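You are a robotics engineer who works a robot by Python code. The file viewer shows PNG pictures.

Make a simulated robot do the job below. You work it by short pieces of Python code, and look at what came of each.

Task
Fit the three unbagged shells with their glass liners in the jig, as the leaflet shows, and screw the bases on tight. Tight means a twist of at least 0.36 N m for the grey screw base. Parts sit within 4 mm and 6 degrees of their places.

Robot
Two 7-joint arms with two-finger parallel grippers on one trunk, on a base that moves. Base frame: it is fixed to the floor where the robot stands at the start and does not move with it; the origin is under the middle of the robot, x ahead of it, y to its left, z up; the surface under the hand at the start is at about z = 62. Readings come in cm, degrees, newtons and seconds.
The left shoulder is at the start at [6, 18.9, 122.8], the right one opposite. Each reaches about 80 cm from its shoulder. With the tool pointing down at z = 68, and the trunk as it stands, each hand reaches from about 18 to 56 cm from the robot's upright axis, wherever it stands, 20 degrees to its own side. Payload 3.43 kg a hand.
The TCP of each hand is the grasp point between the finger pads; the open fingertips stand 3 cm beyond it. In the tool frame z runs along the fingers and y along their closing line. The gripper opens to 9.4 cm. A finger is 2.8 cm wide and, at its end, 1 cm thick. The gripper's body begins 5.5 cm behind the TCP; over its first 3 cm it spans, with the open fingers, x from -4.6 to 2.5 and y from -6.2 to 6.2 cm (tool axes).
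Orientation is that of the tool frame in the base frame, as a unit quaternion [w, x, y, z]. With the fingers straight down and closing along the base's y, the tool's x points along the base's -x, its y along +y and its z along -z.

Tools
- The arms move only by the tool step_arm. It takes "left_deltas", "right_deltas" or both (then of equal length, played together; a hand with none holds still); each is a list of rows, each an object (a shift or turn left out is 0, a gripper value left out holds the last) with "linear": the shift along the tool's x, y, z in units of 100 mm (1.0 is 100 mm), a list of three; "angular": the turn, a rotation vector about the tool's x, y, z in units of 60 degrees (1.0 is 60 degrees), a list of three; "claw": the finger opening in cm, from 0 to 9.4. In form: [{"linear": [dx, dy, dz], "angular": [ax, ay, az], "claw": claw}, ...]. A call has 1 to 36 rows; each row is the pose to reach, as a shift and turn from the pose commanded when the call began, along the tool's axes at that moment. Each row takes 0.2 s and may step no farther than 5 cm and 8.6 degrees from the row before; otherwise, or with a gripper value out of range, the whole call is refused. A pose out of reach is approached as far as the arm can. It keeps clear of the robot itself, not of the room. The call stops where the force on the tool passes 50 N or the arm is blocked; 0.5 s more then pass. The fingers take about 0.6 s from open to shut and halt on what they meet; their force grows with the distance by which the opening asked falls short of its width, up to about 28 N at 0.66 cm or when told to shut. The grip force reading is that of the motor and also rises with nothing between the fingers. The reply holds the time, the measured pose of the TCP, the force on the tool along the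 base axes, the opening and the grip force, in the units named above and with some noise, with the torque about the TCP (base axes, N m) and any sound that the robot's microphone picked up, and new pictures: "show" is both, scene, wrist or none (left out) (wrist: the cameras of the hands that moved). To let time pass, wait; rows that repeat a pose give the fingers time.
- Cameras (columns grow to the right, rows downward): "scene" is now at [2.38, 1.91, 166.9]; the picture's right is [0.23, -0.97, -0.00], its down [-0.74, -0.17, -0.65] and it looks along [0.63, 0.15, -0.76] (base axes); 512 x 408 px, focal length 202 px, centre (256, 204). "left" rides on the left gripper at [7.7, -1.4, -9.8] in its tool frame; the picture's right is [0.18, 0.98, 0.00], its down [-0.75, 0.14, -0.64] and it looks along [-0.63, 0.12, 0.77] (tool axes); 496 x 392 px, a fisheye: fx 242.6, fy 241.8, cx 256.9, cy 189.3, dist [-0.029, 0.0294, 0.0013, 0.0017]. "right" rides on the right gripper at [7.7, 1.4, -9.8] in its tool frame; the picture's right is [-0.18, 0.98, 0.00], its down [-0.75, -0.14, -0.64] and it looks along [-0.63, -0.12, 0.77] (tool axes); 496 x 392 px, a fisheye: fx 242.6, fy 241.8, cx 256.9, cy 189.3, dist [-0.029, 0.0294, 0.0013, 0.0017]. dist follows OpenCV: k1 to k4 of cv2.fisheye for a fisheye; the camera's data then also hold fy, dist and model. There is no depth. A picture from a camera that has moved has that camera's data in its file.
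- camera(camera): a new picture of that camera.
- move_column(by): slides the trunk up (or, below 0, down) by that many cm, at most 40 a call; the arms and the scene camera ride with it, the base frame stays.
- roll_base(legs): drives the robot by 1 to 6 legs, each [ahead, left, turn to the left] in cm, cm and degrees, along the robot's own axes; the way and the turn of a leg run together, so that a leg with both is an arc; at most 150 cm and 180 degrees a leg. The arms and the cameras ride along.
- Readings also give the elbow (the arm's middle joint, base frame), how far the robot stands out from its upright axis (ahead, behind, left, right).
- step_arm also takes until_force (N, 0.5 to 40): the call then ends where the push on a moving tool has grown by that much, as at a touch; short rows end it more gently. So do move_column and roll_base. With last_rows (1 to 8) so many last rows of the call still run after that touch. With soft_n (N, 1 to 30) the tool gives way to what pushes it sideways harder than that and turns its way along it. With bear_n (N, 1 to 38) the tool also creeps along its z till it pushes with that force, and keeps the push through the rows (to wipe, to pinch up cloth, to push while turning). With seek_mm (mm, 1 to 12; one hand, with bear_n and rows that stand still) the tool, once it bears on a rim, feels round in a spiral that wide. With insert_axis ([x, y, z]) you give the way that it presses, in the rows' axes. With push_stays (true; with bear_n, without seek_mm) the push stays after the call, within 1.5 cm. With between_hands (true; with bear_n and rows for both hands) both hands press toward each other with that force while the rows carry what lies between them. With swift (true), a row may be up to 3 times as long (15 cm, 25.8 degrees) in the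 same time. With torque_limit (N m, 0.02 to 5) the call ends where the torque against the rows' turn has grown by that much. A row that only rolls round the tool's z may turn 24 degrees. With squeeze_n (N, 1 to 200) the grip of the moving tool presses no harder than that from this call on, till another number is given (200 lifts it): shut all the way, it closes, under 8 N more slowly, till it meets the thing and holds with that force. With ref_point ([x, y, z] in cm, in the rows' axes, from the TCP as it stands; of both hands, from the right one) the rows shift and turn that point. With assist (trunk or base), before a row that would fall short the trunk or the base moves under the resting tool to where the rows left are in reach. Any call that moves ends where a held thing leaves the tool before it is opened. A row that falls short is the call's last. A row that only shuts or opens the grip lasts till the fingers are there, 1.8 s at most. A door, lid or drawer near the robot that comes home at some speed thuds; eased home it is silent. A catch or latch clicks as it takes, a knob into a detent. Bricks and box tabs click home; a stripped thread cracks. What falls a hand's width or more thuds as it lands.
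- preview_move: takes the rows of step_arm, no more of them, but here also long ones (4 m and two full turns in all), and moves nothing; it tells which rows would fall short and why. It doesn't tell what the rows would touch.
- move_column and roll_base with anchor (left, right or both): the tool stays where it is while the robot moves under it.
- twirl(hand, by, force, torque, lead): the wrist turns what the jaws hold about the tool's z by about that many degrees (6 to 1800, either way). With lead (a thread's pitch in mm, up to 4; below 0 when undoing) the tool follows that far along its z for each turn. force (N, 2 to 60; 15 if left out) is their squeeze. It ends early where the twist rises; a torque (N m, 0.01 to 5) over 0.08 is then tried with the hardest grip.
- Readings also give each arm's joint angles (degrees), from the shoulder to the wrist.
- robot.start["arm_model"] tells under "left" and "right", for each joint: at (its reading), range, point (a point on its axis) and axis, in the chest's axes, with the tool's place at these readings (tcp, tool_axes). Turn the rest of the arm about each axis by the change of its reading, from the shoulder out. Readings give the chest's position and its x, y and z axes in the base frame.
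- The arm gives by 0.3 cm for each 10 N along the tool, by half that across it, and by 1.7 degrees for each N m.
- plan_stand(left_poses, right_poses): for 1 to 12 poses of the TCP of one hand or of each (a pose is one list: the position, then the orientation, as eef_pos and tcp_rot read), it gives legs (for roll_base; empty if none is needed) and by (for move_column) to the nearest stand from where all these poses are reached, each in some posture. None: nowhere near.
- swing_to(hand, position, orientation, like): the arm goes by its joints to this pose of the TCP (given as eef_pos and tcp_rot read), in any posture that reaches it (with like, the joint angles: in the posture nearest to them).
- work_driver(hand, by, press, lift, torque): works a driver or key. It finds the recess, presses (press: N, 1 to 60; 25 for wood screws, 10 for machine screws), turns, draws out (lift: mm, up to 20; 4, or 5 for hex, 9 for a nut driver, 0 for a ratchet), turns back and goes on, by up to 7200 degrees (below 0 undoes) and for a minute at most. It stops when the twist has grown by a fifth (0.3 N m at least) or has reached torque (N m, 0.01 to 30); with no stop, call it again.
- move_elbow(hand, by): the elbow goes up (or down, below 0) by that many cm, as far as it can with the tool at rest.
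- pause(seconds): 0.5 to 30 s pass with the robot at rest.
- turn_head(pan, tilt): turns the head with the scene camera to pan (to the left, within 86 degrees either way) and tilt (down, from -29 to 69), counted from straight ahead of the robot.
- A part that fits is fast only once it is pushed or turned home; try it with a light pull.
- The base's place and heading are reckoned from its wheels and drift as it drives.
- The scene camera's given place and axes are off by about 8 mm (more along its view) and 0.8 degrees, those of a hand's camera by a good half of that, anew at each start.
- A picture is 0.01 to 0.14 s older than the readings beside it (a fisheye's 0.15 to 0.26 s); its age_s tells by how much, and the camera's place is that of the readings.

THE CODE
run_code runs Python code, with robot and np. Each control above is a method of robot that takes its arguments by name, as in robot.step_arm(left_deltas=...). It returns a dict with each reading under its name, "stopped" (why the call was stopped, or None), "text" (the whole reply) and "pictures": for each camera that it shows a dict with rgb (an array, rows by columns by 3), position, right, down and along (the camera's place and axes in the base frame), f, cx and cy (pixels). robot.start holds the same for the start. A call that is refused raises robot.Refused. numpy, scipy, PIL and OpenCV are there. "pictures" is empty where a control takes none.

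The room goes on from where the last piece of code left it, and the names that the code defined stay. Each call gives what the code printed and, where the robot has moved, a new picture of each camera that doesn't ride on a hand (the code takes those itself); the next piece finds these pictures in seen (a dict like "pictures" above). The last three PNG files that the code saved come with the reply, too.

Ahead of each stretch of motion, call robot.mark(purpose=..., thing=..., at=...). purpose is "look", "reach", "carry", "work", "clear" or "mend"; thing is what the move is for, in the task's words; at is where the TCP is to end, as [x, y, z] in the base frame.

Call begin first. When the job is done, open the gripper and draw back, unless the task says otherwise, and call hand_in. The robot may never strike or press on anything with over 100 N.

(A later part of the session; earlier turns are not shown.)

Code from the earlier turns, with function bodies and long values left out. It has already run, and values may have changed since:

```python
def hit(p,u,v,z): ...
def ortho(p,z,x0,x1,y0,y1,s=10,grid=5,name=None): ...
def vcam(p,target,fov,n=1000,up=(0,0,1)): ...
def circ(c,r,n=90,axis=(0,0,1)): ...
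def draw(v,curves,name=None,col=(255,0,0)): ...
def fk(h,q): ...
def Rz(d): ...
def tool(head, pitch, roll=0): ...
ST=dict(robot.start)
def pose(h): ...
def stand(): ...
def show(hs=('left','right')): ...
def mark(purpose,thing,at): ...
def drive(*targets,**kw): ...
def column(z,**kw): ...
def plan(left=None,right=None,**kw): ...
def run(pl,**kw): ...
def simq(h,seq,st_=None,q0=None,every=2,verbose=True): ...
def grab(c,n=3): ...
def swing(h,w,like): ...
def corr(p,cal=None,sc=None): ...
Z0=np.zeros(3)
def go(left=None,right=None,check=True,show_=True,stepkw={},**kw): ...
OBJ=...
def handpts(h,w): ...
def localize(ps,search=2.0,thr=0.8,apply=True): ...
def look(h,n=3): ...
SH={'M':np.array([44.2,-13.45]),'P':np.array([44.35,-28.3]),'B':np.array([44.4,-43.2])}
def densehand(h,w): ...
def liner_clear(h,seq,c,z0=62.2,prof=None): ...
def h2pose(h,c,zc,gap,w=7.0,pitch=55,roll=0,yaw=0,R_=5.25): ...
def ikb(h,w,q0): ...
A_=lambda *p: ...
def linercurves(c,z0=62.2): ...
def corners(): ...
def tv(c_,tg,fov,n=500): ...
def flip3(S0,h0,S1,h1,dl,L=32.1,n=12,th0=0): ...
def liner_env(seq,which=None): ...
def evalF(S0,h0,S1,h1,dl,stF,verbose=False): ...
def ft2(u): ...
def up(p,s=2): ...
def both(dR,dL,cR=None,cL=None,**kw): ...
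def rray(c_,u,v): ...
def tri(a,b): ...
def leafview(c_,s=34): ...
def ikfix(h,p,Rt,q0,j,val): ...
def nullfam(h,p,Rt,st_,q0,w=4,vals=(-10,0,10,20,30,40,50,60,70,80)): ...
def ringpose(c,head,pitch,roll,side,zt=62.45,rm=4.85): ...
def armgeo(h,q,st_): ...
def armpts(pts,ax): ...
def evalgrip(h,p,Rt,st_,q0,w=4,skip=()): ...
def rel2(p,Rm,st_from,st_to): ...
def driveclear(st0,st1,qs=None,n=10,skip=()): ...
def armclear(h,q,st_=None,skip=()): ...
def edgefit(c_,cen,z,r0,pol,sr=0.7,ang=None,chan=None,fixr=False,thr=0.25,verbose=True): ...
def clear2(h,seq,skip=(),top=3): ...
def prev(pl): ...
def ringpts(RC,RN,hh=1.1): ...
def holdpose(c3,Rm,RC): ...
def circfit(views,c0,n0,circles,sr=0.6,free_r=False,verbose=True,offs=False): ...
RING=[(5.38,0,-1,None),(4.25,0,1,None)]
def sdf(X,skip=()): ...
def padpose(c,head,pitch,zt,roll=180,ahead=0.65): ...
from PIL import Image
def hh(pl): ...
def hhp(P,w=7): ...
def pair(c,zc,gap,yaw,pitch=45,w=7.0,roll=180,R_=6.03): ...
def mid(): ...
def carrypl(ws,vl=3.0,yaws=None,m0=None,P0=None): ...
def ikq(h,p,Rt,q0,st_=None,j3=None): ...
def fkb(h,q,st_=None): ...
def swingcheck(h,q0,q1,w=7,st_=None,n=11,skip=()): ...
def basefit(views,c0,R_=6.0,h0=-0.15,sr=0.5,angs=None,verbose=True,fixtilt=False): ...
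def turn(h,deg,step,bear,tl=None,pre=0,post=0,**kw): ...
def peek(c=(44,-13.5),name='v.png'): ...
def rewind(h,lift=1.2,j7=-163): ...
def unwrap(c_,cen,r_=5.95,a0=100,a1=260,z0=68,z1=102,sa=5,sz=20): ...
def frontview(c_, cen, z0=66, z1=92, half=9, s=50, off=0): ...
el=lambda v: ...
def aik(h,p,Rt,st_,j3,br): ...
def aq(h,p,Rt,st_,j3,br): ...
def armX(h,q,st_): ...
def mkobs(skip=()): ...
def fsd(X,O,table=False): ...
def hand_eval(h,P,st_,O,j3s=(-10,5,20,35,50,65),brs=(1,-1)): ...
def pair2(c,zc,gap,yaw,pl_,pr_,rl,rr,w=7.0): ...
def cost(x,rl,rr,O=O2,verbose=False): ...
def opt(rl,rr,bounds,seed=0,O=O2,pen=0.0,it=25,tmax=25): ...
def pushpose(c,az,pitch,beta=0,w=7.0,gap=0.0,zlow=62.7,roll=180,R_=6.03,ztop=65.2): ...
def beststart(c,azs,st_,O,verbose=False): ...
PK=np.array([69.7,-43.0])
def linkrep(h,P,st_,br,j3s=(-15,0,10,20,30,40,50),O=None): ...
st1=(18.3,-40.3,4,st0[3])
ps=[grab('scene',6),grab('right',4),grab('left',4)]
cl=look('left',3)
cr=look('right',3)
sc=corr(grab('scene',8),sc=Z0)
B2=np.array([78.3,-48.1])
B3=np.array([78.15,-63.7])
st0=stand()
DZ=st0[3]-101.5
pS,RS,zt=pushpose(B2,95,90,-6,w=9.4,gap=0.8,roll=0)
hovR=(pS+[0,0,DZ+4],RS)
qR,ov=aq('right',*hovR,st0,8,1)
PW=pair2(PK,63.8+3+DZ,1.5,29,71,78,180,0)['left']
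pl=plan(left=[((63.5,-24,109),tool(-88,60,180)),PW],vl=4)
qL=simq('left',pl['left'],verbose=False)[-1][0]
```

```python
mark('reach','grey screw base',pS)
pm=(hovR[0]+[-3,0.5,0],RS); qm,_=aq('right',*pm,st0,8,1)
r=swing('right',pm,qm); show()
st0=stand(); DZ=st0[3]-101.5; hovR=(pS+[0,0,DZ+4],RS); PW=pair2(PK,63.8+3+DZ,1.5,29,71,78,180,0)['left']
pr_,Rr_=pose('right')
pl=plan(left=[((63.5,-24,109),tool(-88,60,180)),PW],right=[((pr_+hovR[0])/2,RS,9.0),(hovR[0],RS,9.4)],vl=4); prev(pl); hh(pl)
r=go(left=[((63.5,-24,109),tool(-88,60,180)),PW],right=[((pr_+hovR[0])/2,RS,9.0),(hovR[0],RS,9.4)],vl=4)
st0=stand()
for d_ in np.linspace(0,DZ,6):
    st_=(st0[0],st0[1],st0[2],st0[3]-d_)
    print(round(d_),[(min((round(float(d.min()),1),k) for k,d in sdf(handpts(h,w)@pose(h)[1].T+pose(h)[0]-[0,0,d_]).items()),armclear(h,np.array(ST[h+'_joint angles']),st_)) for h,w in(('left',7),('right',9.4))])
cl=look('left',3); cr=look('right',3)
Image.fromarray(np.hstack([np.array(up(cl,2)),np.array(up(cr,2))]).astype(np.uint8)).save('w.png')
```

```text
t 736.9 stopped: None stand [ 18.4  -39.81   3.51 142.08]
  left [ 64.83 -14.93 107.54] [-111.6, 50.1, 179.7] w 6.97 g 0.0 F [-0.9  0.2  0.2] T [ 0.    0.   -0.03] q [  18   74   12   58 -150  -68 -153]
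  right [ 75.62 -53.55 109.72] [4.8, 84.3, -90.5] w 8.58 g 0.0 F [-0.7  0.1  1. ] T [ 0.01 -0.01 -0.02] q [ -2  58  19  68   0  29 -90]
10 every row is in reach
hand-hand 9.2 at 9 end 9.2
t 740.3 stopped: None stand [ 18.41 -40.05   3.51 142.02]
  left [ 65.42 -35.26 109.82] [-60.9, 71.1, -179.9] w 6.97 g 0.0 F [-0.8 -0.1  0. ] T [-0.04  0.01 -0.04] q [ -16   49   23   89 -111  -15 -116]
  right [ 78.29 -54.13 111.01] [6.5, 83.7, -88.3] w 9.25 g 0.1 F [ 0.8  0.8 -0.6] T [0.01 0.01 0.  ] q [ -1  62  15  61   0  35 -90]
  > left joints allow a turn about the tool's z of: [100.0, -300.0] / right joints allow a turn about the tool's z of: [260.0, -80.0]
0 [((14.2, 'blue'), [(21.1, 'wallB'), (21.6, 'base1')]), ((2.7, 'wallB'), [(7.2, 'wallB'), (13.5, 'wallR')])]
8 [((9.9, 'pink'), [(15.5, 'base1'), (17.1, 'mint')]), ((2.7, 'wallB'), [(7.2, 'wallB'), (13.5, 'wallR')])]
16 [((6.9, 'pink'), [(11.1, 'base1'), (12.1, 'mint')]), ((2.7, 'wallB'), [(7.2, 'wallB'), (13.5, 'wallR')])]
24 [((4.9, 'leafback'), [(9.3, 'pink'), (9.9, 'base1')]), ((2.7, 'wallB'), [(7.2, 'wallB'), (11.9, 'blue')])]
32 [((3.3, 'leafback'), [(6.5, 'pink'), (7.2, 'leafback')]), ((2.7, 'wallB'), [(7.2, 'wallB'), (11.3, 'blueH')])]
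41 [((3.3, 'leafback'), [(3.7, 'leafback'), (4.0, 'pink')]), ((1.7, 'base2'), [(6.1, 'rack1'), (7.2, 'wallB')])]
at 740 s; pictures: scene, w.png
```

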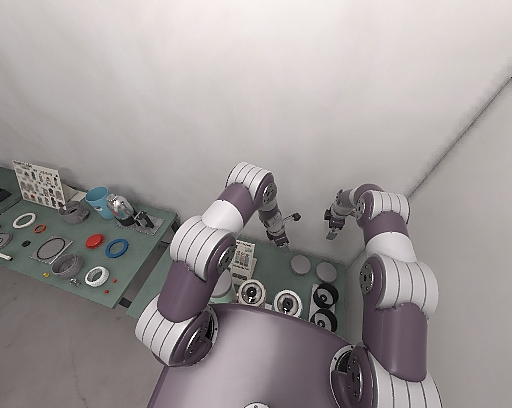

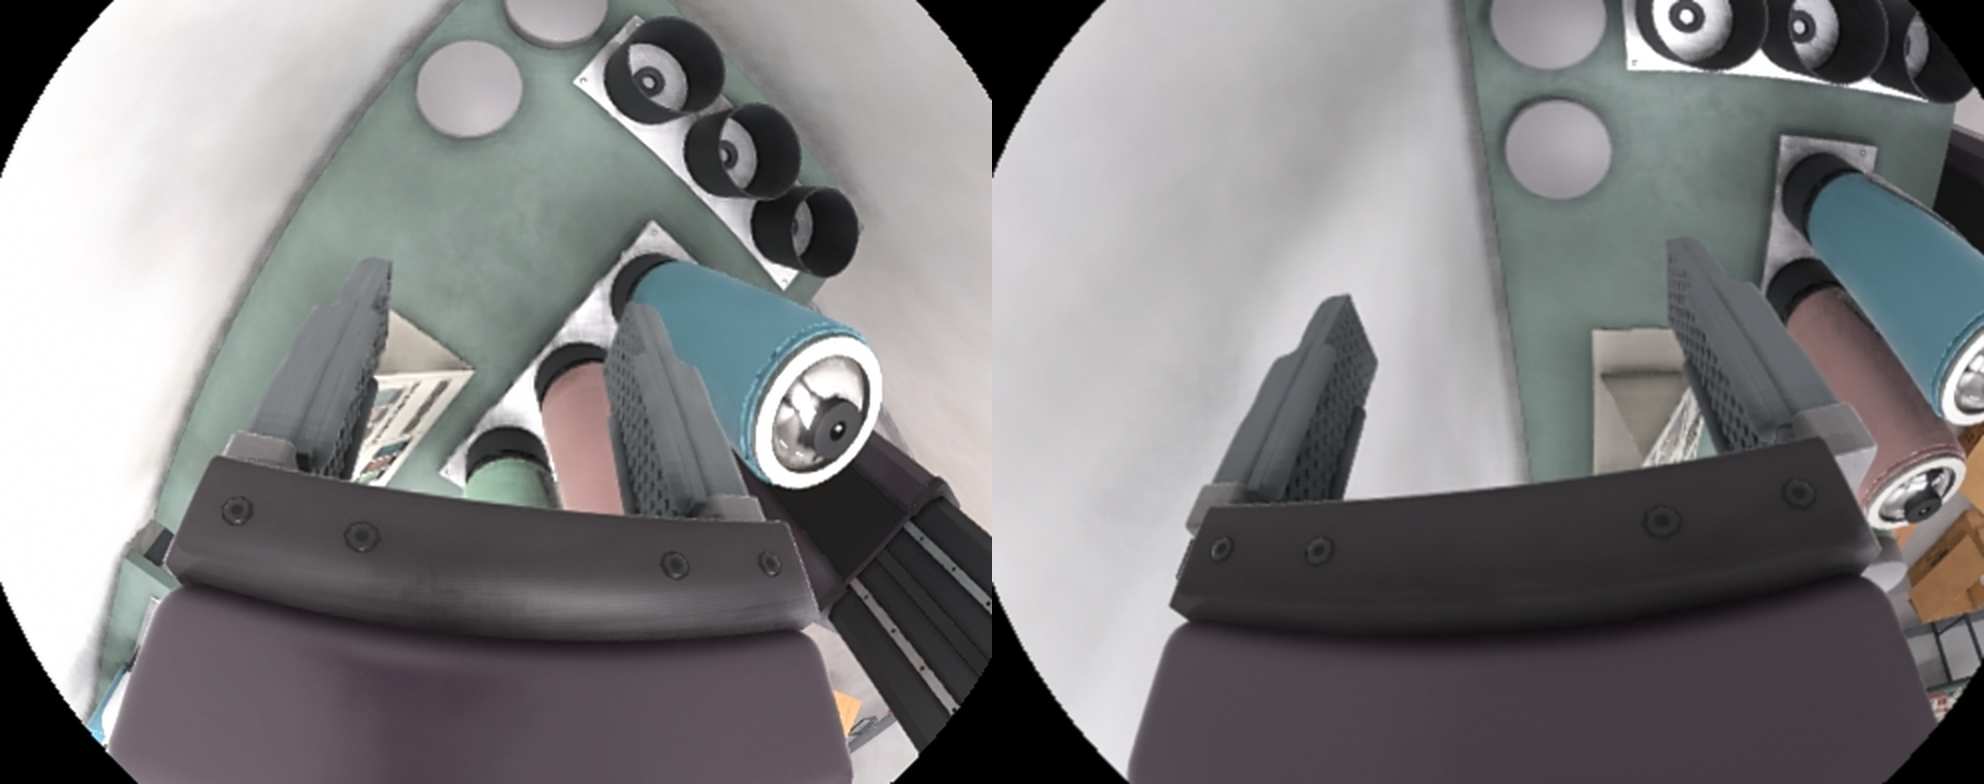

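```python
sc=corr(grab('scene',8),sc=Z0); st0=stand(); q=np.array(ST['left_joint angles']); Rr=Rz(st0[2]); c=np.array([st0[0],st0[1],st0[3]])
_,_,pts,ax=fk('left',q); pts=pts@Rr.T+c; ax=ax@Rr.T; print(pts.round(1))
v=vcam(sc,pts[2]+[3,0,-3],62,n=1100,up=(1,0,0))
cv=[]
for i,r_,w_ in((1,6,5.5),(2,5.2,5.2),(3,4.5,4.5)):
    for sg in(-1,1): cv.append(circ(pts[i]+sg*w_*ax[i],r_,axis=ax[i]))
draw(v,cv,name='v.png')
```

```text
[[ 23.1 -20.8 132.1]
 [ 23.1 -20.8 142.1]
 [ 34.7 -23.5 152.5]
 [ 50.5 -27.  154.1]
 [ 56.4 -28.4 147. ]
 [ 62.1 -29.6 129.6]
 [ 63.2 -31.6 122.9]]
at 740 s; pictures: v.png
```

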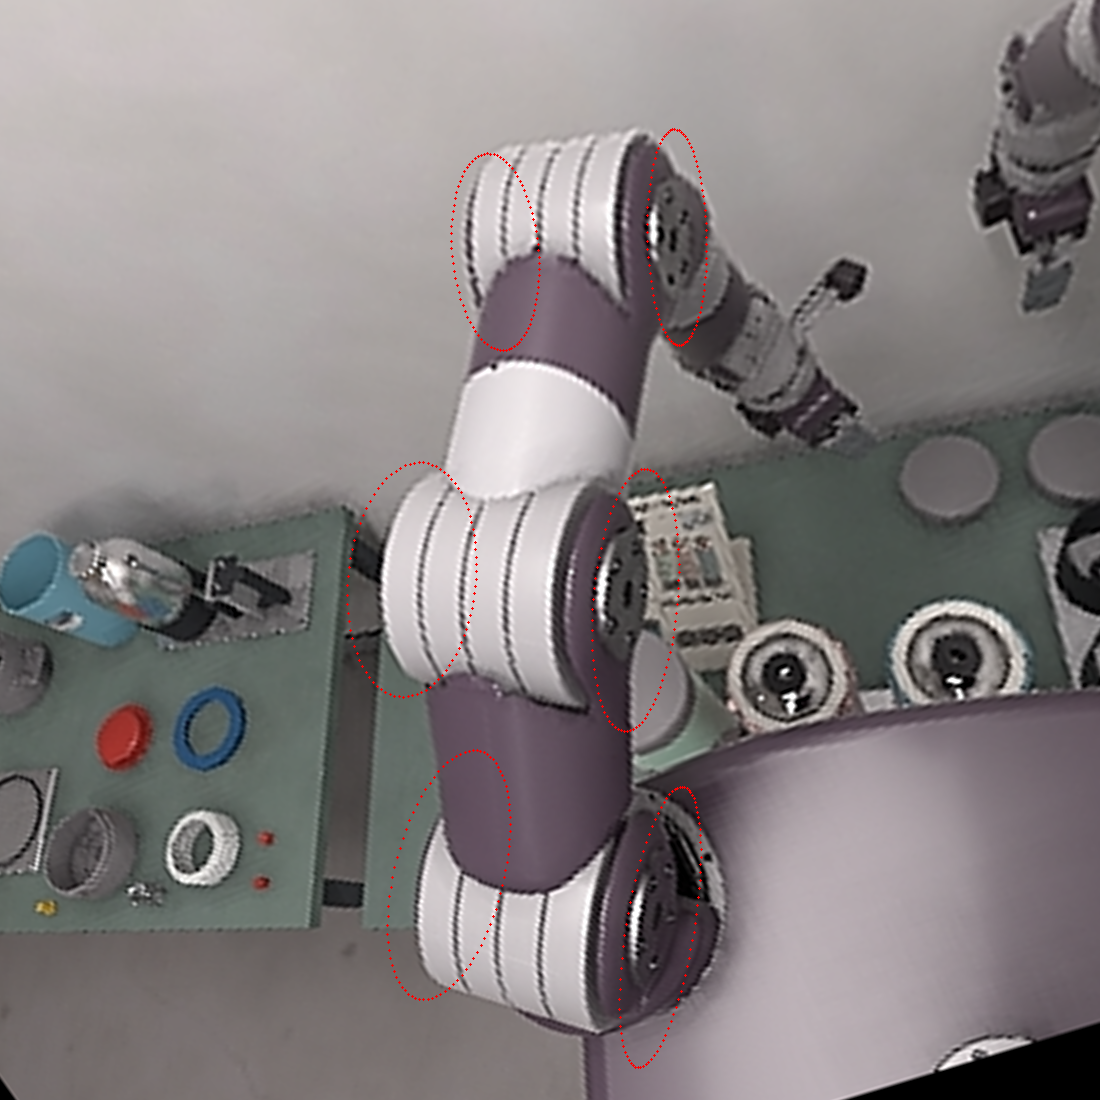

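```python
r=column(stand()[3]-30); show()
cl=look('left',3); cr=look('right',3); sc=corr(grab('scene',6),sc=Z0)
Image.fromarray(np.hstack([np.array(up(cl,2)),np.array(up(cr,2))]).astype(np.uint8)).save('w.png')
v=vcam(sc,np.array([48,-38,95.]),70,n=1000,up=(1,0,0)); Image.fromarray(v['rgb'].astype(np.uint8)).save('v.png')
for c_ in(cl,cr): edgefit(c_,B2,65.35,6.0,-1,sr=1.0,chan=[1,-1,0.3])
```

```text
t 744.7 stopped: None stand [ 18.36 -39.9    3.51 112.23]
  left [ 65.39 -35.34  79.92] [-60.9, 71.1, -179.9] w 6.97 g 0.1 F [ 0.  -0.2  0.3] T [ 0.02 -0.02 -0.03] q [ -16   49   24   88 -111  -15 -115]
  right [ 78.4  -54.05  81.06] [6.5, 83.7, -88.3] w 9.25 g 0.1 F [ 0.1  0.5 -0.2] T [ 0.    0.04 -0.02] q [ -1  62  16  61   0  35 -90]
c [ 78.38 -48.15] r 6.06 inl 36 / 90
c [ 78.22 -48.23] r 5.99 inl 80 / 90
at 745 s; pictures: scene, w.png, v.png
```

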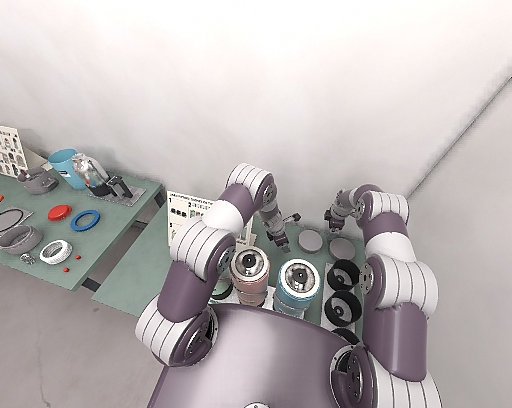

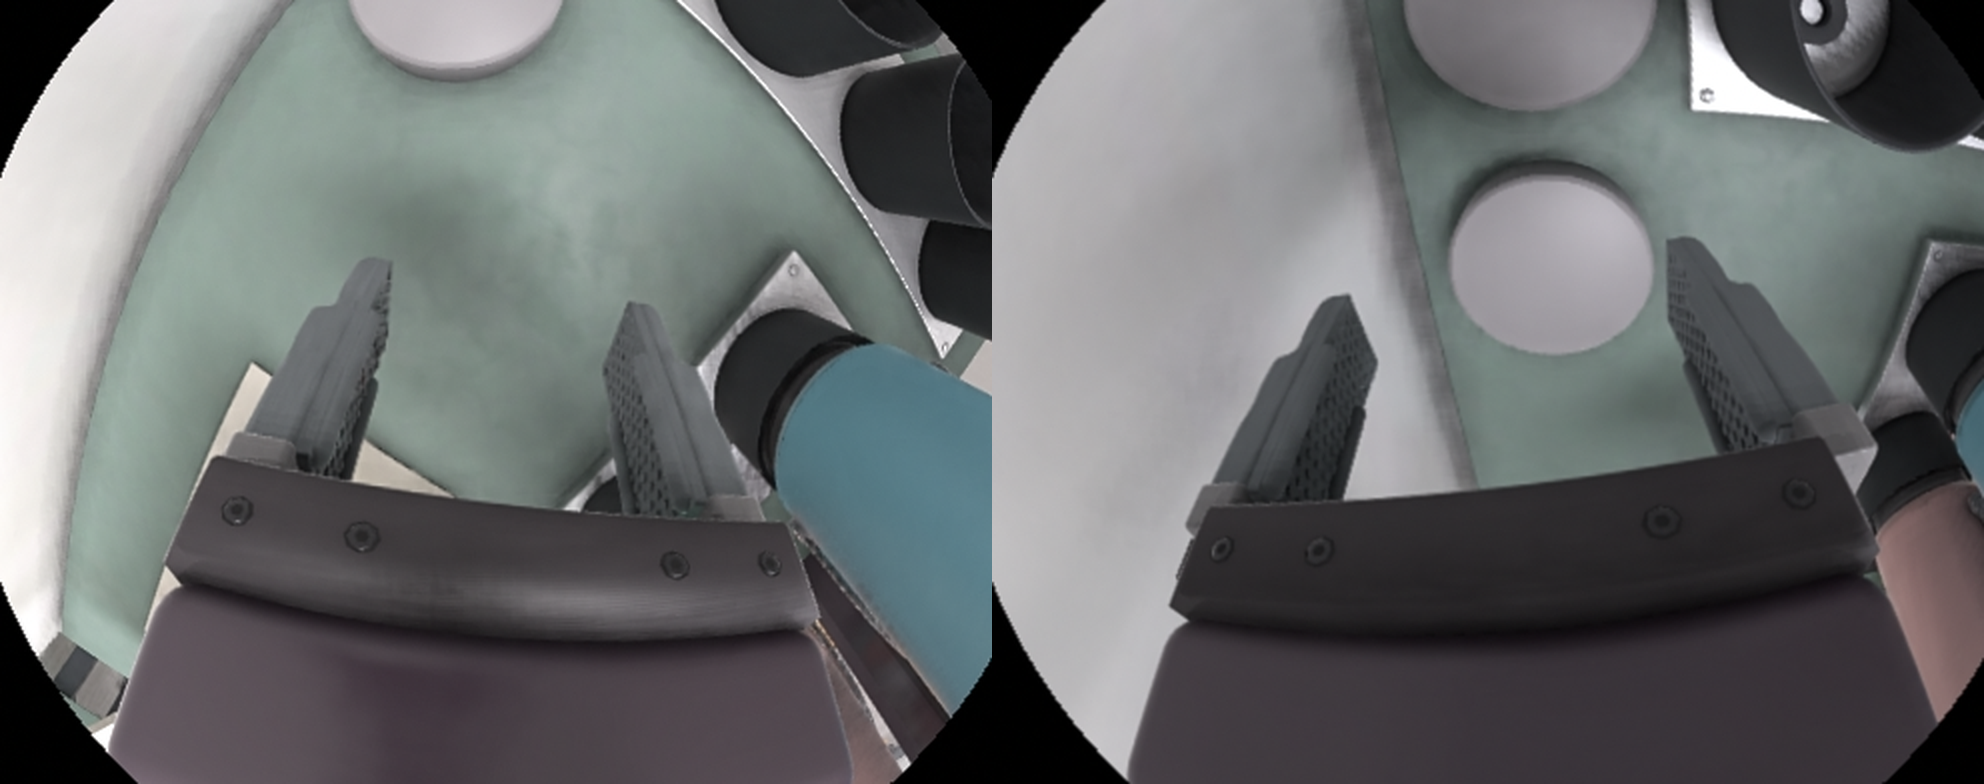

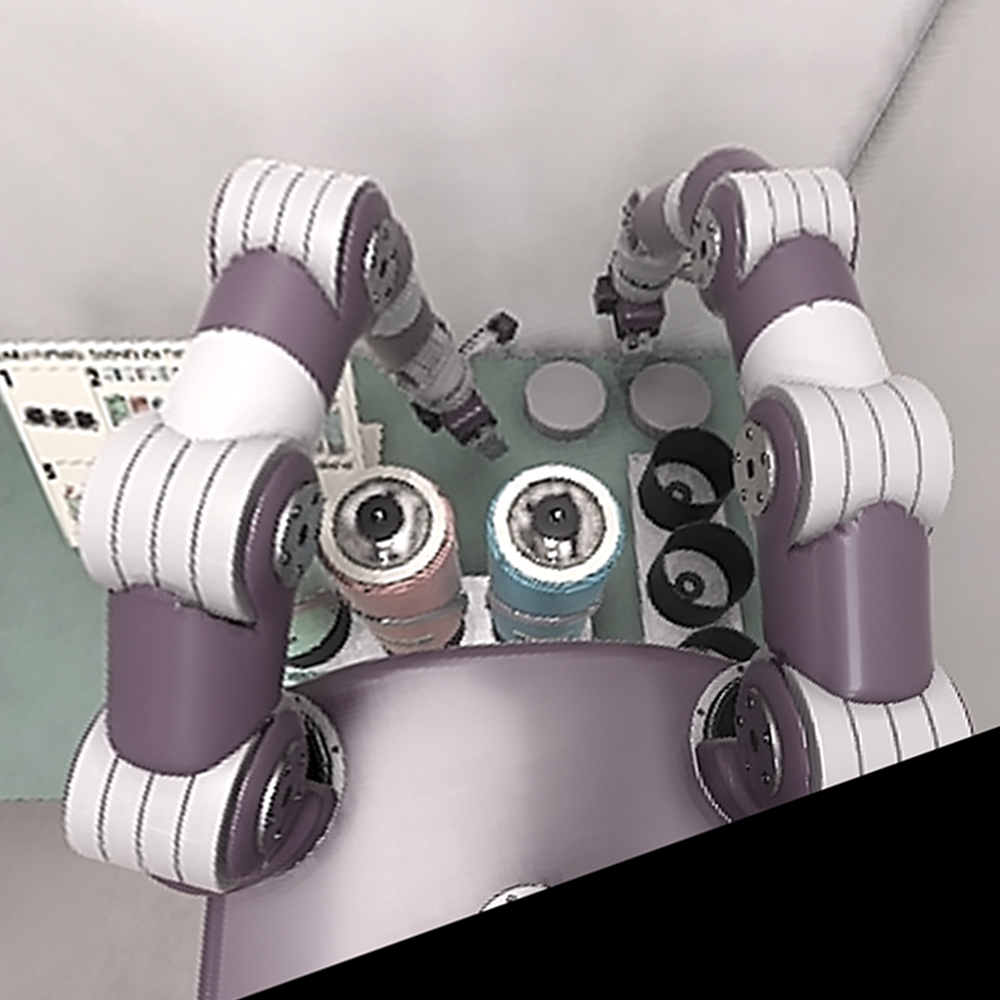

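```python
B2=np.array([78.25,-48.2])
r=column(101.6); show()
pS,RS,zt=pushpose(B2,95,90,-6,w=9.3,gap=0.6,roll=0,zlow=62.75)
pl=plan(right=[(pS,RS)],vl=1.2); clear2('right',pl['right'],skip=('table',))
r=go(right=[(pS,RS)],vl=1.2,stepkw=dict(until_force=4)); print(pS)
cl=look('left',3); cr=look('right',3)
Image.fromarray(np.hstack([np.array(up(cl,2)),np.array(up(cr,2))]).astype(np.uint8)).save('w.png')
edgefit(cr,B2,65.35,6.0,-1,sr=0.7,chan=[1,-1,0.3])
```

```text
t 746.7 stopped: None stand [ 18.29 -39.92   3.51 101.54]
  left [ 65.33 -35.33  69.24] [-61.0, 70.8, -180.0] w 6.97 g 0.0 F [0.3 0.2 0.1] T [-0.   -0.01  0.04] q [ -16   49   24   89 -111  -15 -115]
  right [ 78.38 -54.07  70.45] [5.2, 83.5, -89.4] w 9.25 g 0.1 F [-1.  -0.3 -0.3] T [-0.01  0.   -0.03] q [ -1  62  17  60   0  35 -90]
right clear [(0.3, 'hand', 'base2', 6), (2.7, 'hand', 'base3', 2), (2.7, 'hand', 'wallB', 6)] arm [(5.7, 'arm', 'blue', 6)] ikerr 0.0 margin 20 q [ -1  71  11  58   0  34 -90]
t 749.6 stopped: None stand [ 18.31 -39.93   3.51 101.54]
  right [ 78.37 -54.12  66.39] [5.1, 84.4, -90.1] w 9.25 g 0.0 F [ 1.   0.2 -0.4] T [-0.01 -0.05 -0.01] q [ -1  69  16  55   0  35 -91]
  > right joints allow a turn about the tool's z of: [260.0, -80.0]
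[ 78.444829   -54.02489453  66.3241515 ]
c [ 78.16 -48.19] r 6.11 inl 22 / 90
at 750 s; pictures: scene, w.png
```

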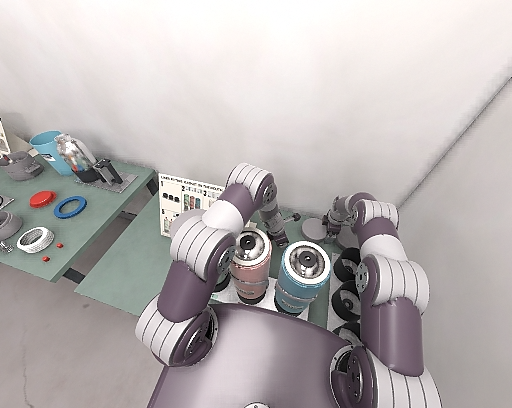

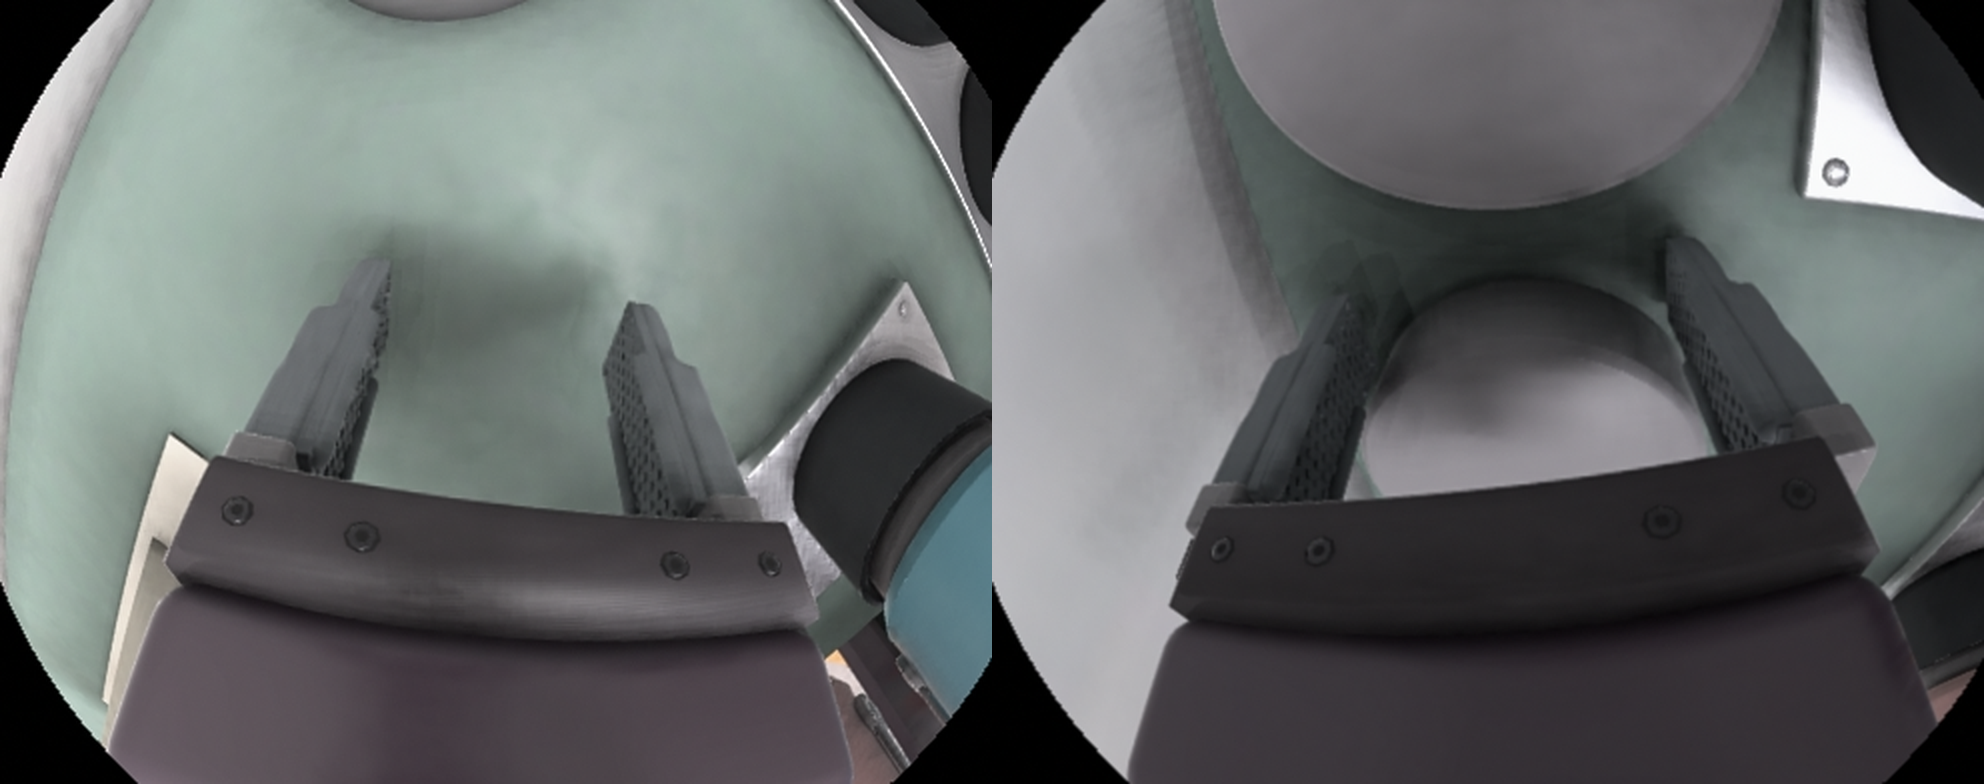

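```python
uu=Rz(29)@np.array([0,1.,0]); E=PK-1.1*uu[:2]
def pp(c,az,pitch,beta,zlow,gap=0.0,w=9.3): return pushpose(c,az,pitch,beta,w=w,gap=gap,roll=0,zlow=zlow)[:2]
Rw=[pp((77.7,-47.4),101,90,-6,62.8),pp((75.5,-46.3),115,86,-4,62.95),pp(E-0.5*uu[:2]+[0.8,0],119,79,0,63.2),pp(E,119,78,0,63.24)]
pl=plan(right=Rw,vl=1.0,va=3.5); print(len(pl['right']))
clear2('right',pl['right'],skip=('table','base2')); prev(pl)
PLp=pose('left'); hh({'left':[(PLp[0],PLp[1],None)]*len(pl['right']),'right':pl['right']})
mark('work','grey screw base',Rw[-1][0])
r=run(pl); show()
cl=look('left',3); cr=look('right',3)
Image.fromarray(np.hstack([np.array(up(cl,2)),np.array(up(cr,2))]).astype(np.uint8)).save('w.png')
edgefit(cl,E,65.35,6.0,-1,sr=0.9,chan=[1,-1,0.3]); print(E)
```

```text
15
right clear [(2.7, 'hand', 'wallB', 0), (2.8, 'hand', 'base3', 0), (4.4, 'hand', 'rack3', 14)] arm [(5.2, 'arm', 'blue', 6)] ikerr 0.0 margin 12 q [  -3   70   11   62   16   43 -125]
15 every row is in reach
hand-hand 7.2 at 14 end 7.2
t 752.8 stopped: None stand [ 18.3  -39.92   3.51 101.54]
  left [ 65.34 -35.32  69.19] [-61.0, 71.1, -179.8] w 6.97 g 0.1 F [ 0.3 -0.7 -0.3] T [-0.   -0.01 -0.01] q [ -16   49   24   89 -111  -15 -115]
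  right [ 73.23 -48.95  66.42] [117.0, 78.2, -1.9] w 9.25 g 0.1 F [0.5 0.4 0.9] T [-0.01  0.01  0.  ] q [  -3   66   18   58   16   43 -125]
  > right joints allow a turn about the tool's z of: [290.0, -50.0]
c [ 70.63 -43.44] r 6.01 inl 57 / 90
[ 70.23329058 -43.96208168]
at 753 s; pictures: scene, w.png
```

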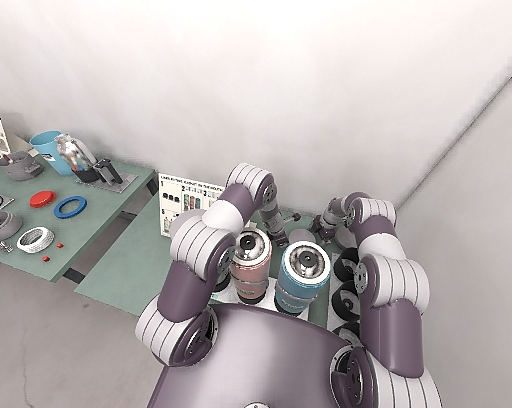

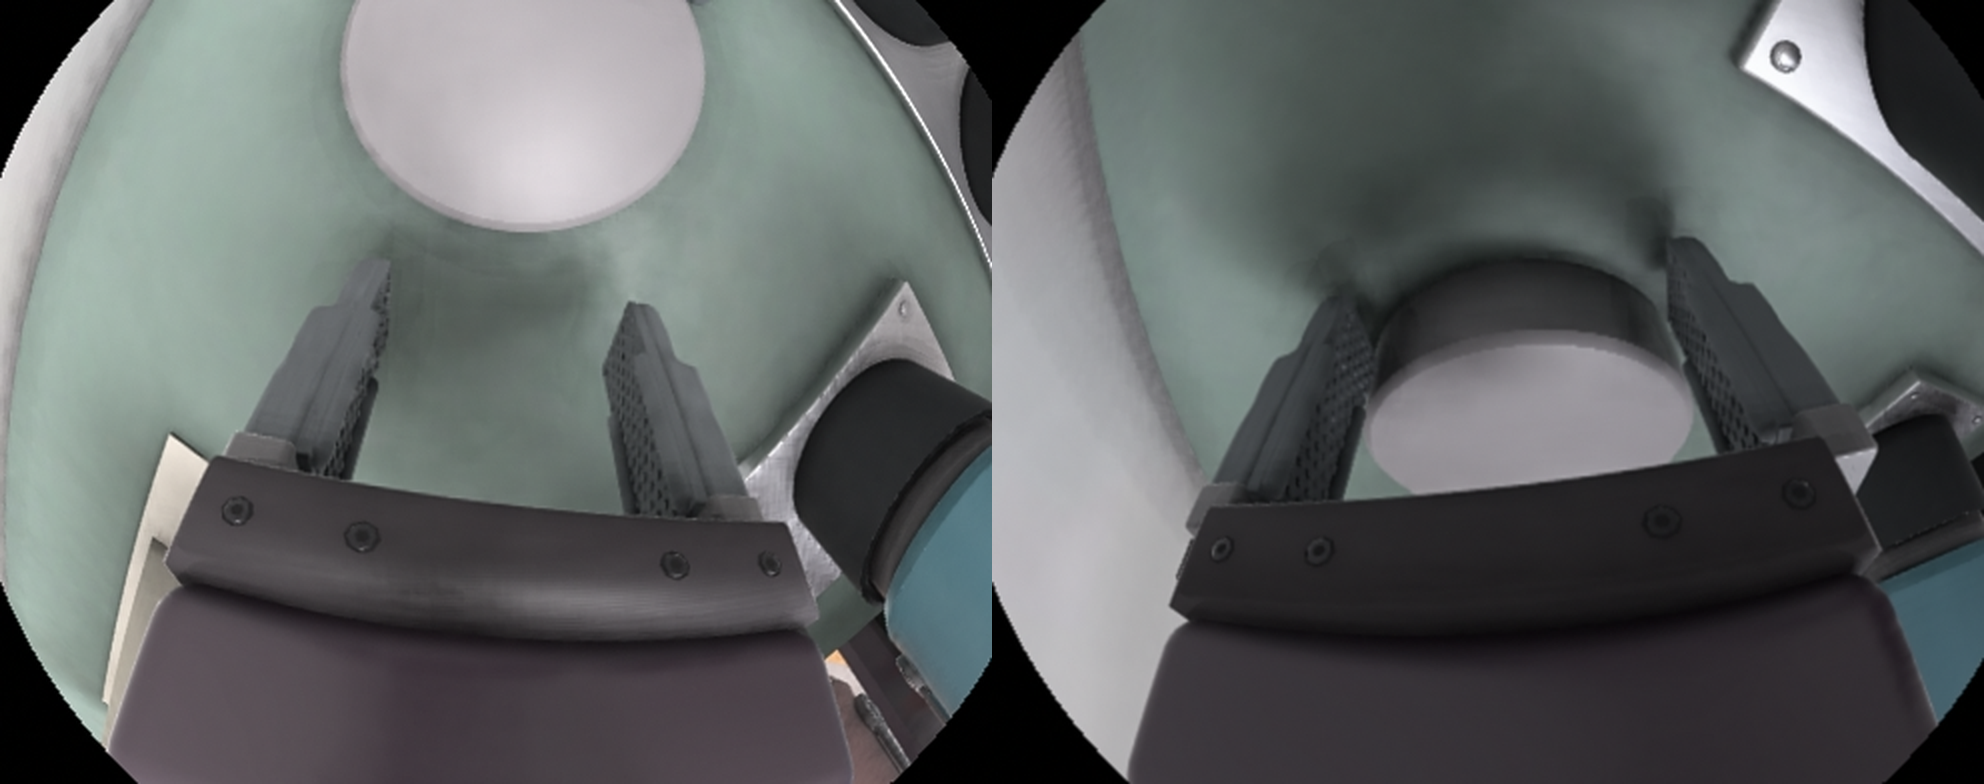

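```python
BC=np.array([70.62,-43.45]); OBJ['base2']=(*BC,6.05,62.2,65.4)
Pb=pair2(BC,63.85,0.3,29,71,78,180,0); Pa=pair2(BC,64.8,0.8,29,71,78,180,0)
pr_=pose('right')[0]
Lw=[Pa['left'],Pb['left']]; Rw=[(Pb['right'][0]*0.8+pr_*0.2,Pb['right'][1],8.2),(*Pb['right'],7.0)]
pl=plan(left=Lw,right=Rw,vl=[1.2,0.6]); prev(pl); hh(pl)
for h in pl: clear2(h,pl[h],skip=('table','base2'))
mark('reach','grey screw base',Pb['left'][0])
r=go(left=Lw,right=Rw,vl=[1.2,0.6],stepkw=dict(until_force=5))
print(Pb['left'][0],Pb['right'][0])
if r['stopped'] is None:
    r=both([(0,0,0)]*5,[(0,0,0)]*5,bear_n=18,between_hands=True); print(corners(),mid())
cl=look('left',3); cr=look('right',3)
Image.fromarray(np.hstack([np.array(up(cl,2)),np.array(up(cr,2))]).astype(np.uint8)).save('w.png')
```

```text
8 every row is in reach
hand-hand 5.5 at 7 end 5.5
left clear [(3.5, 'hand', 'leafback', 0), (3.5, 'hand', 'leaflet', 0), (3.7, 'arm', 'leafback', 0)] arm [(3.7, 'arm', 'leafback', 0)] ikerr 0.0 margin 45 q [ -18   59   19   83 -114  -15 -111]
right clear [(4.5, 'hand', 'rack3', 0), (5.4, 'arm', 'blue', 6), (5.7, 'hand', 'wallB', 7)] arm [(5.4, 'arm', 'blue', 6)] ikerr 0.0 margin 10 q [  -2   72   10   59   16   45 -125]
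t 756.2 stopped: None stand [ 18.31 -39.93   3.51 101.54]
  left [ 67.   -37.02  66.53] [-61.0, 71.1, -179.8] w 6.97 g 0.1 F [-0.1 -0.1  0.3] T [-0.01  0.    0.  ] q [ -18   57   19   84 -115  -15 -110]
  right [ 74.01 -49.84  66.57] [120.2, 77.7, 1.4] w 7.07 g 0.0 F [-0.3  0.2 -0.2] T [0.02 0.02 0.  ] q [  -2   69   16   55   15   46 -125]
  > left joints allow a turn about the tool's z of: [100.0, -290.0] / right joints allow a turn about the tool's z of: [290.0, -50.0]
[ 67.00165265 -36.92232859  66.24703872] [ 74.08857986 -49.70748371  66.50376202]
t 757.3 stopped: None stand [ 18.29 -39.92   3.51 101.54]
  left [ 67.15 -37.29  66.65] [-60.9, 71.8, 179.9] w 7.03 g 0.9 F [-7.  15.6  3.2] T [0.32 0.16 0.08] q [ -18   59   16   85 -118  -15 -105]
  right [ 73.82 -49.45  66.71] [119.9, 78.7, 0.8] w 7.14 g 0.0 F [  6.5 -15.2  -1.8] T [-0.44 -0.22  0.07] q [  -3   68   16   56   15   45 -124]
  > left joints allow a turn about the tool's z of: [100.0, -280.0] / right joints allow a turn about the tool's z of: [290.0, -50.0]
{'right': array([ 72.88624819, -47.78704899,  64.03355134]), 'left': array([ 68.22452943, -39.22632962,  64.22050829])} [ 70.55538881 -43.50668931  64.12702982]
at 757 s; pictures: scene, w.png
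```

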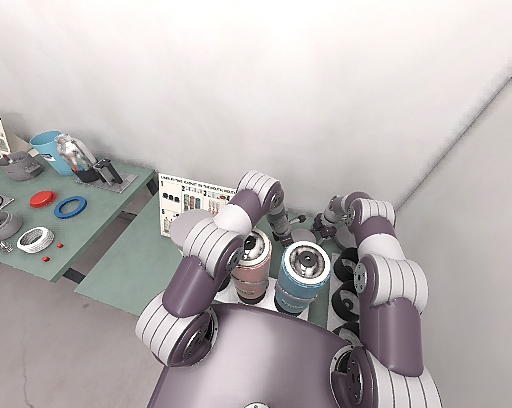

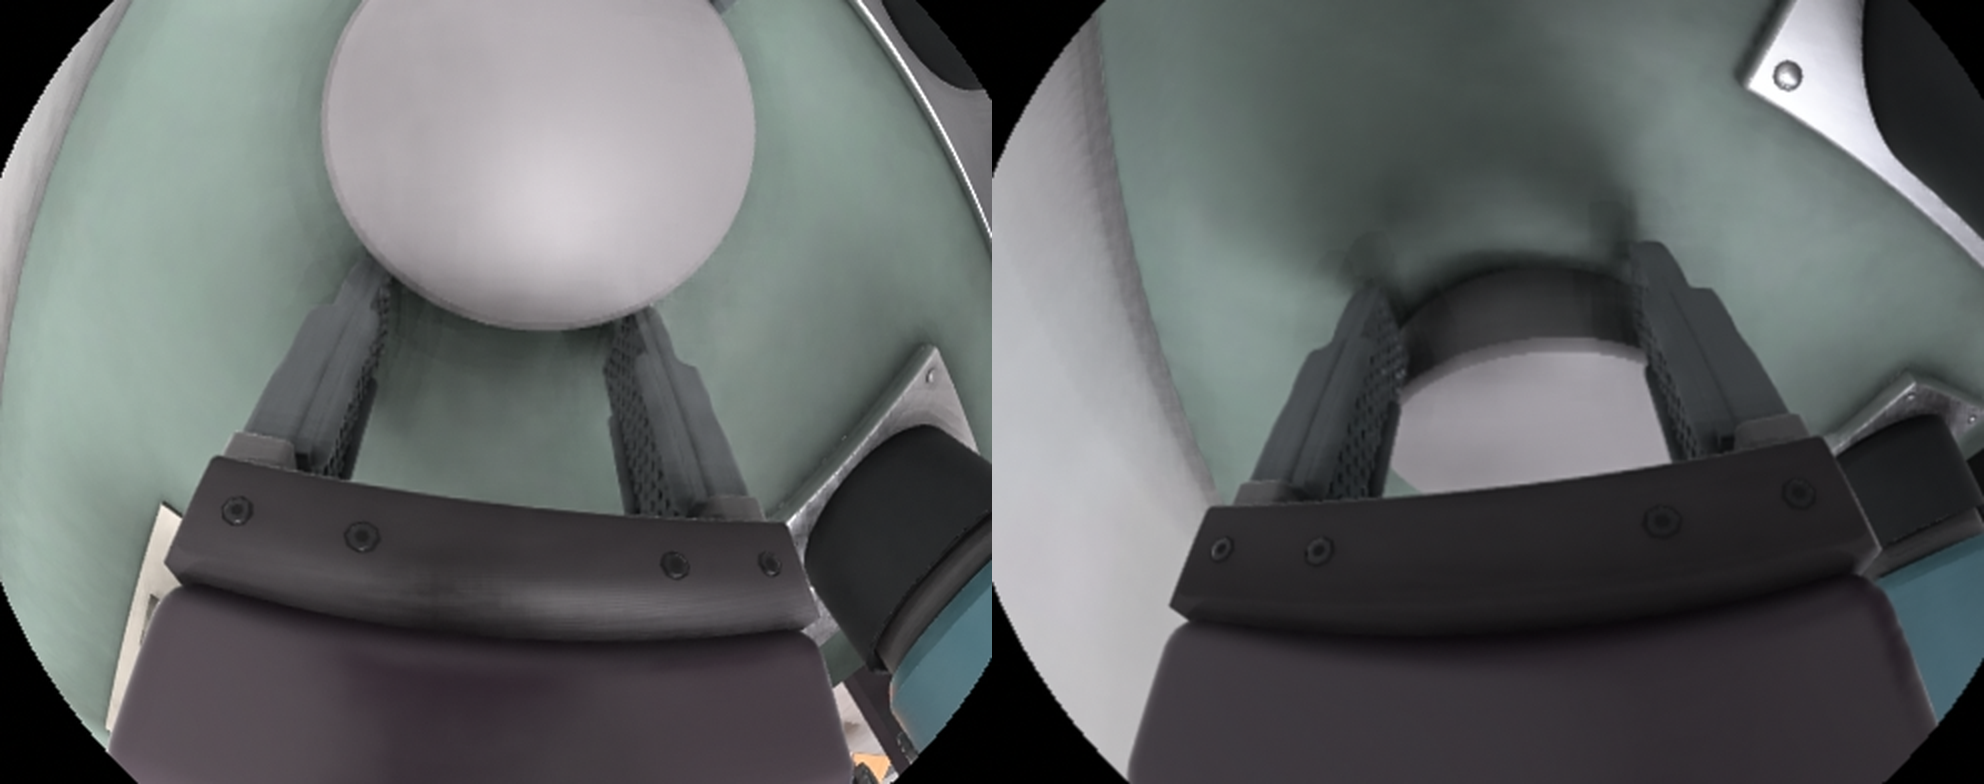

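```python
mark('carry','grey screw base',[47,-34,106.6])
r=column(stand()[3]+39.9); show(); print(mid())
cl=look('left',4); cr=look('right',4)
Image.fromarray(np.hstack([np.array(up(cl,2)),np.array(up(cr,2))]).astype(np.uint8)).save('w.png')
m=mid()
for z in (0.9,1.2,1.5): edgefit(cl,m,m[2]+z,5.95,-1,sr=0.6,chan=[1,-1,0.3])
st0=stand(); CP=np.array([44.25,-28.2])
for D in (0,-10,-20,-29,-38):
    rel_=Rz(D)@np.r_[m[:2]-st0[:2],0]; st1=(CP[0]-rel_[0],CP[1]-rel_[1],st0[2]+D,st0[3]-3.8); out=[]
    for h in('left','right'):
        p,Rm=rel2(*pose(h),st0,st1); out.append(min((round(float(d.min()),1),k) for k,d in sdf(handpts(h,7.1)@Rm.T+p,('pink','pinkH','domeP','pipP')).items()))
    print(D,np.round(st1,1),out)
```

```text
t 762.7 stopped: None stand [ 18.49 -39.93   3.51 141.12]
  left [ 67.15 -37.4  106.14] [-61.2, 72.0, 179.7] w 7.07 g 2.3 F [-6.5 15.8 -1.1] T [0.41 0.13 0.1 ] q [ -19   60   14   86 -118  -15 -105]
  right [ 73.92 -49.35 106.58] [120.5, 78.7, 1.3] w 7.16 g 2.4 F [  7.9 -16.   -0.7] T [-0.45 -0.1   0.13] q [  -3   68   16   57   14   45 -124]
[ 70.60035308 -43.5096672  103.80234769]
c [ 70.62 -43.8 ] r 6.21 inl 38 / 90
c [ 70.62 -43.74] r 6.06 inl 38 / 90
c [ 70.61 -43.67] r 5.92 inl 38 / 90
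0 [ -7.9 -24.6   3.5 137.3] [(-0.4, 'base1'), (0.7, 'blue')]
-10 [ -6.5 -15.6  -6.5 137.3] [(-0.2, 'base1'), (1.0, 'blue')]
-20 [ -3.5  -7.  -16.5 137.3] [(0.6, 'base1'), (1.6, 'blue')]
-29 [  0.4   0.2 -25.5 137.3] [(1.3, 'base1'), (2.4, 'blue')]
-38 [  5.4   6.7 -34.5 137.3] [(0.6, 'base1'), (1.5, 'blue')]
at 763 s; pictures: scene, w.png
```

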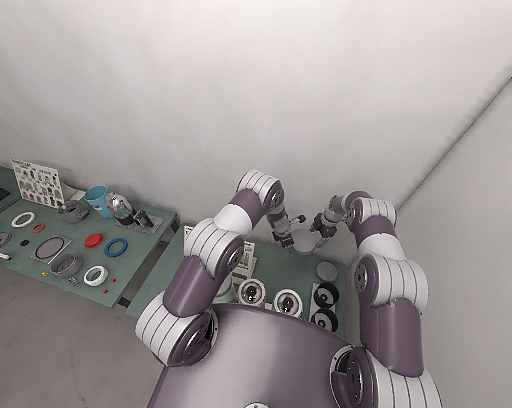

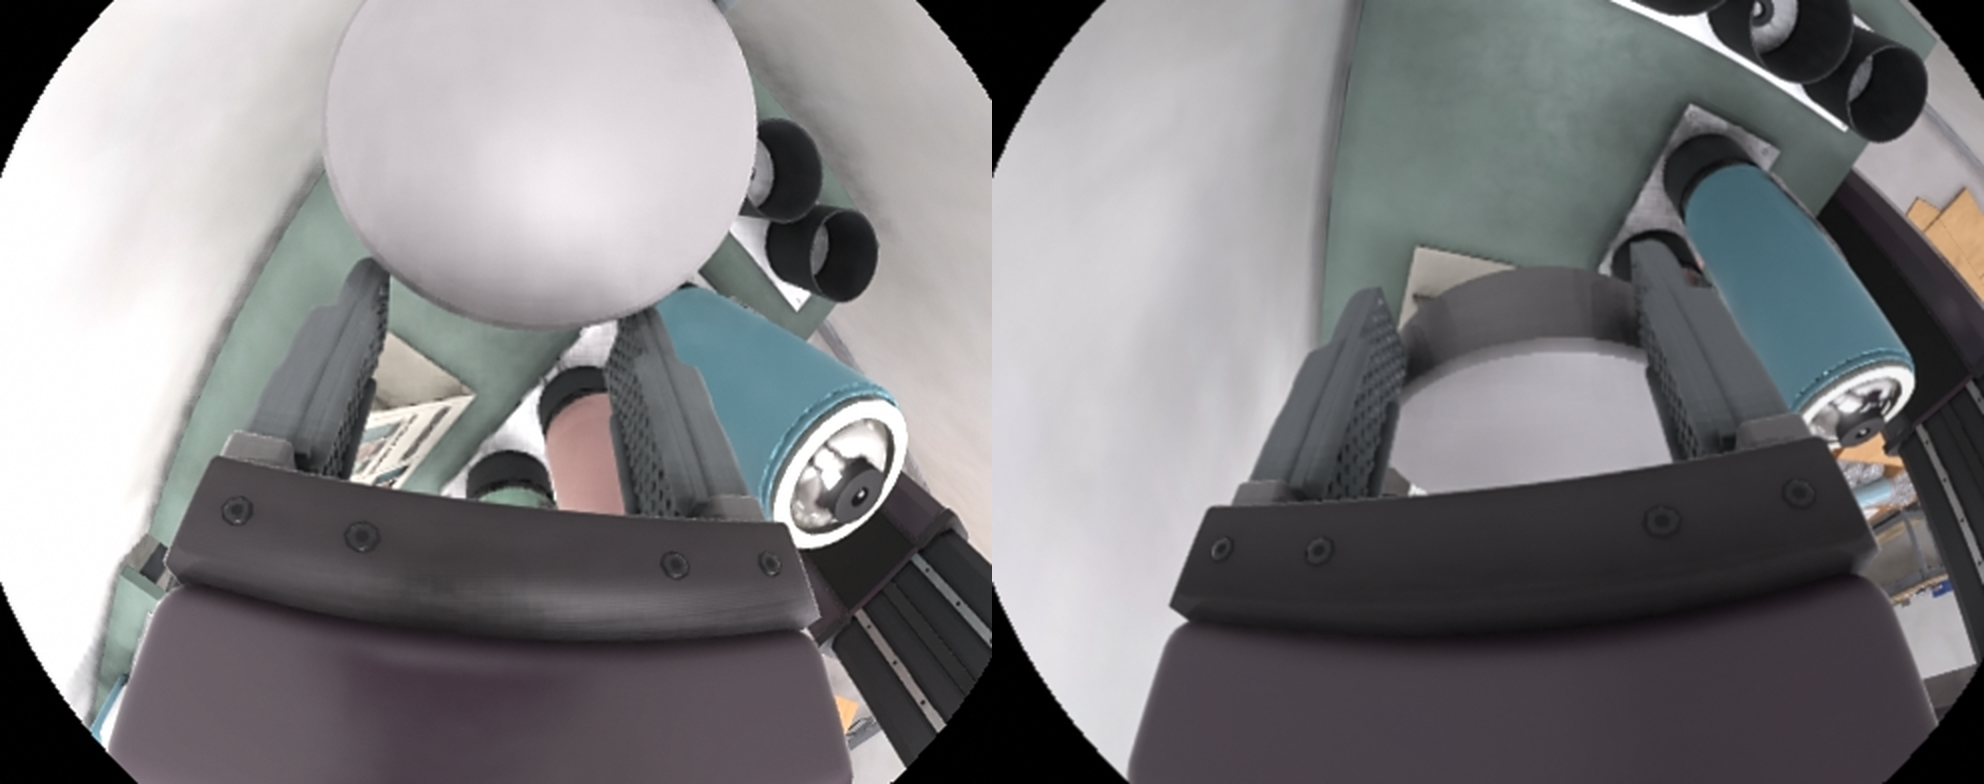

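```python
f=[0.1,0.3,0.55,0.8,0.95,1]
r=both([(0,0,0.65*a) for a in f],[(0,0,1.05*a) for a in f],bear_n=18,between_hands=True); print(corners())
m=mid(); st0=stand(); D=-29; rel_=Rz(D)@np.r_[m[:2]+[0,-0.15]-st0[:2],0]; st1=(CP[0]-rel_[0],CP[1]-rel_[1],st0[2]+D,st0[3])
driveclear(st0,st1,skip=('base2',))
mark('carry','grey screw base',rel2(*pose('right'),st0,st1)[0])
r=drive(st1[:3]); show(); print(mid())
cl=look('left',4); cr=look('right',4); sc=corr(grab('scene',6),sc=Z0)
Image.fromarray(np.hstack([np.array(up(cl,2)),np.array(up(cr,2))]).astype(np.uint8)).save('w.png')
v=vcam(sc,np.array([44,-28,100.]),30,n=900); Image.fromarray(v['rgb'].astype(np.uint8)).save('v.png')
```

```text
t 764.4 stopped: None stand [ 18.47 -39.94   3.51 141.12]
  left [ 67.23 -37.36 107.36] [-61.2, 72.0, 179.7] w 7.07 g 2.6 F [-6.9 16.4 -0.6] T [0.36 0.14 0.12] q [ -19   58   13   88 -120  -15 -104]
  right [ 73.88 -49.36 107.15] [120.8, 78.9, 1.7] w 7.19 g 2.8 F [  7.  -16.5  -1.7] T [-0.46 -0.21  0.14] q [  -3   66   16   58   14   45 -123]
  > left joints allow a turn about the tool's z of: [100.0, -280.0] / right joints allow a turn about the tool's z of: [290.0, -50.0]
{'right': array([ 72.93962625, -47.70259168, 104.46738483]), 'left': array([ 68.29682034, -39.29240178, 104.92231097])}
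left drive [(3.7, 'hand', 'base1')] [(19.2, 'arm', 'wallB')]
right drive [(4.1, 'hand', 'pipB')] [(7.4, 'arm', 'wallB')]
t 780.4 stopped: None stand [  0.2   -1.07 -25.33 140.96]
  left [ 44.1  -22.31 107.35] [-90.0, 72.2, 179.8] w 7.06 g 2.7 F [ 1.6 18.  -0.6] T [ 0.43 -0.05  0.06] q [ -19   58   13   88 -120  -15 -103]
  right [ 44.23 -36.1  107.28] [91.9, 78.9, 1.5] w 7.2 g 2.8 F [ -1.6 -17.9  -1.3] T [-0.49  0.04  0.16] q [  -3   66   16   58   14   45 -123]
[ 44.15106099 -29.35684276 104.75212749]
at 780 s; pictures: scene, w.png, v.png
```

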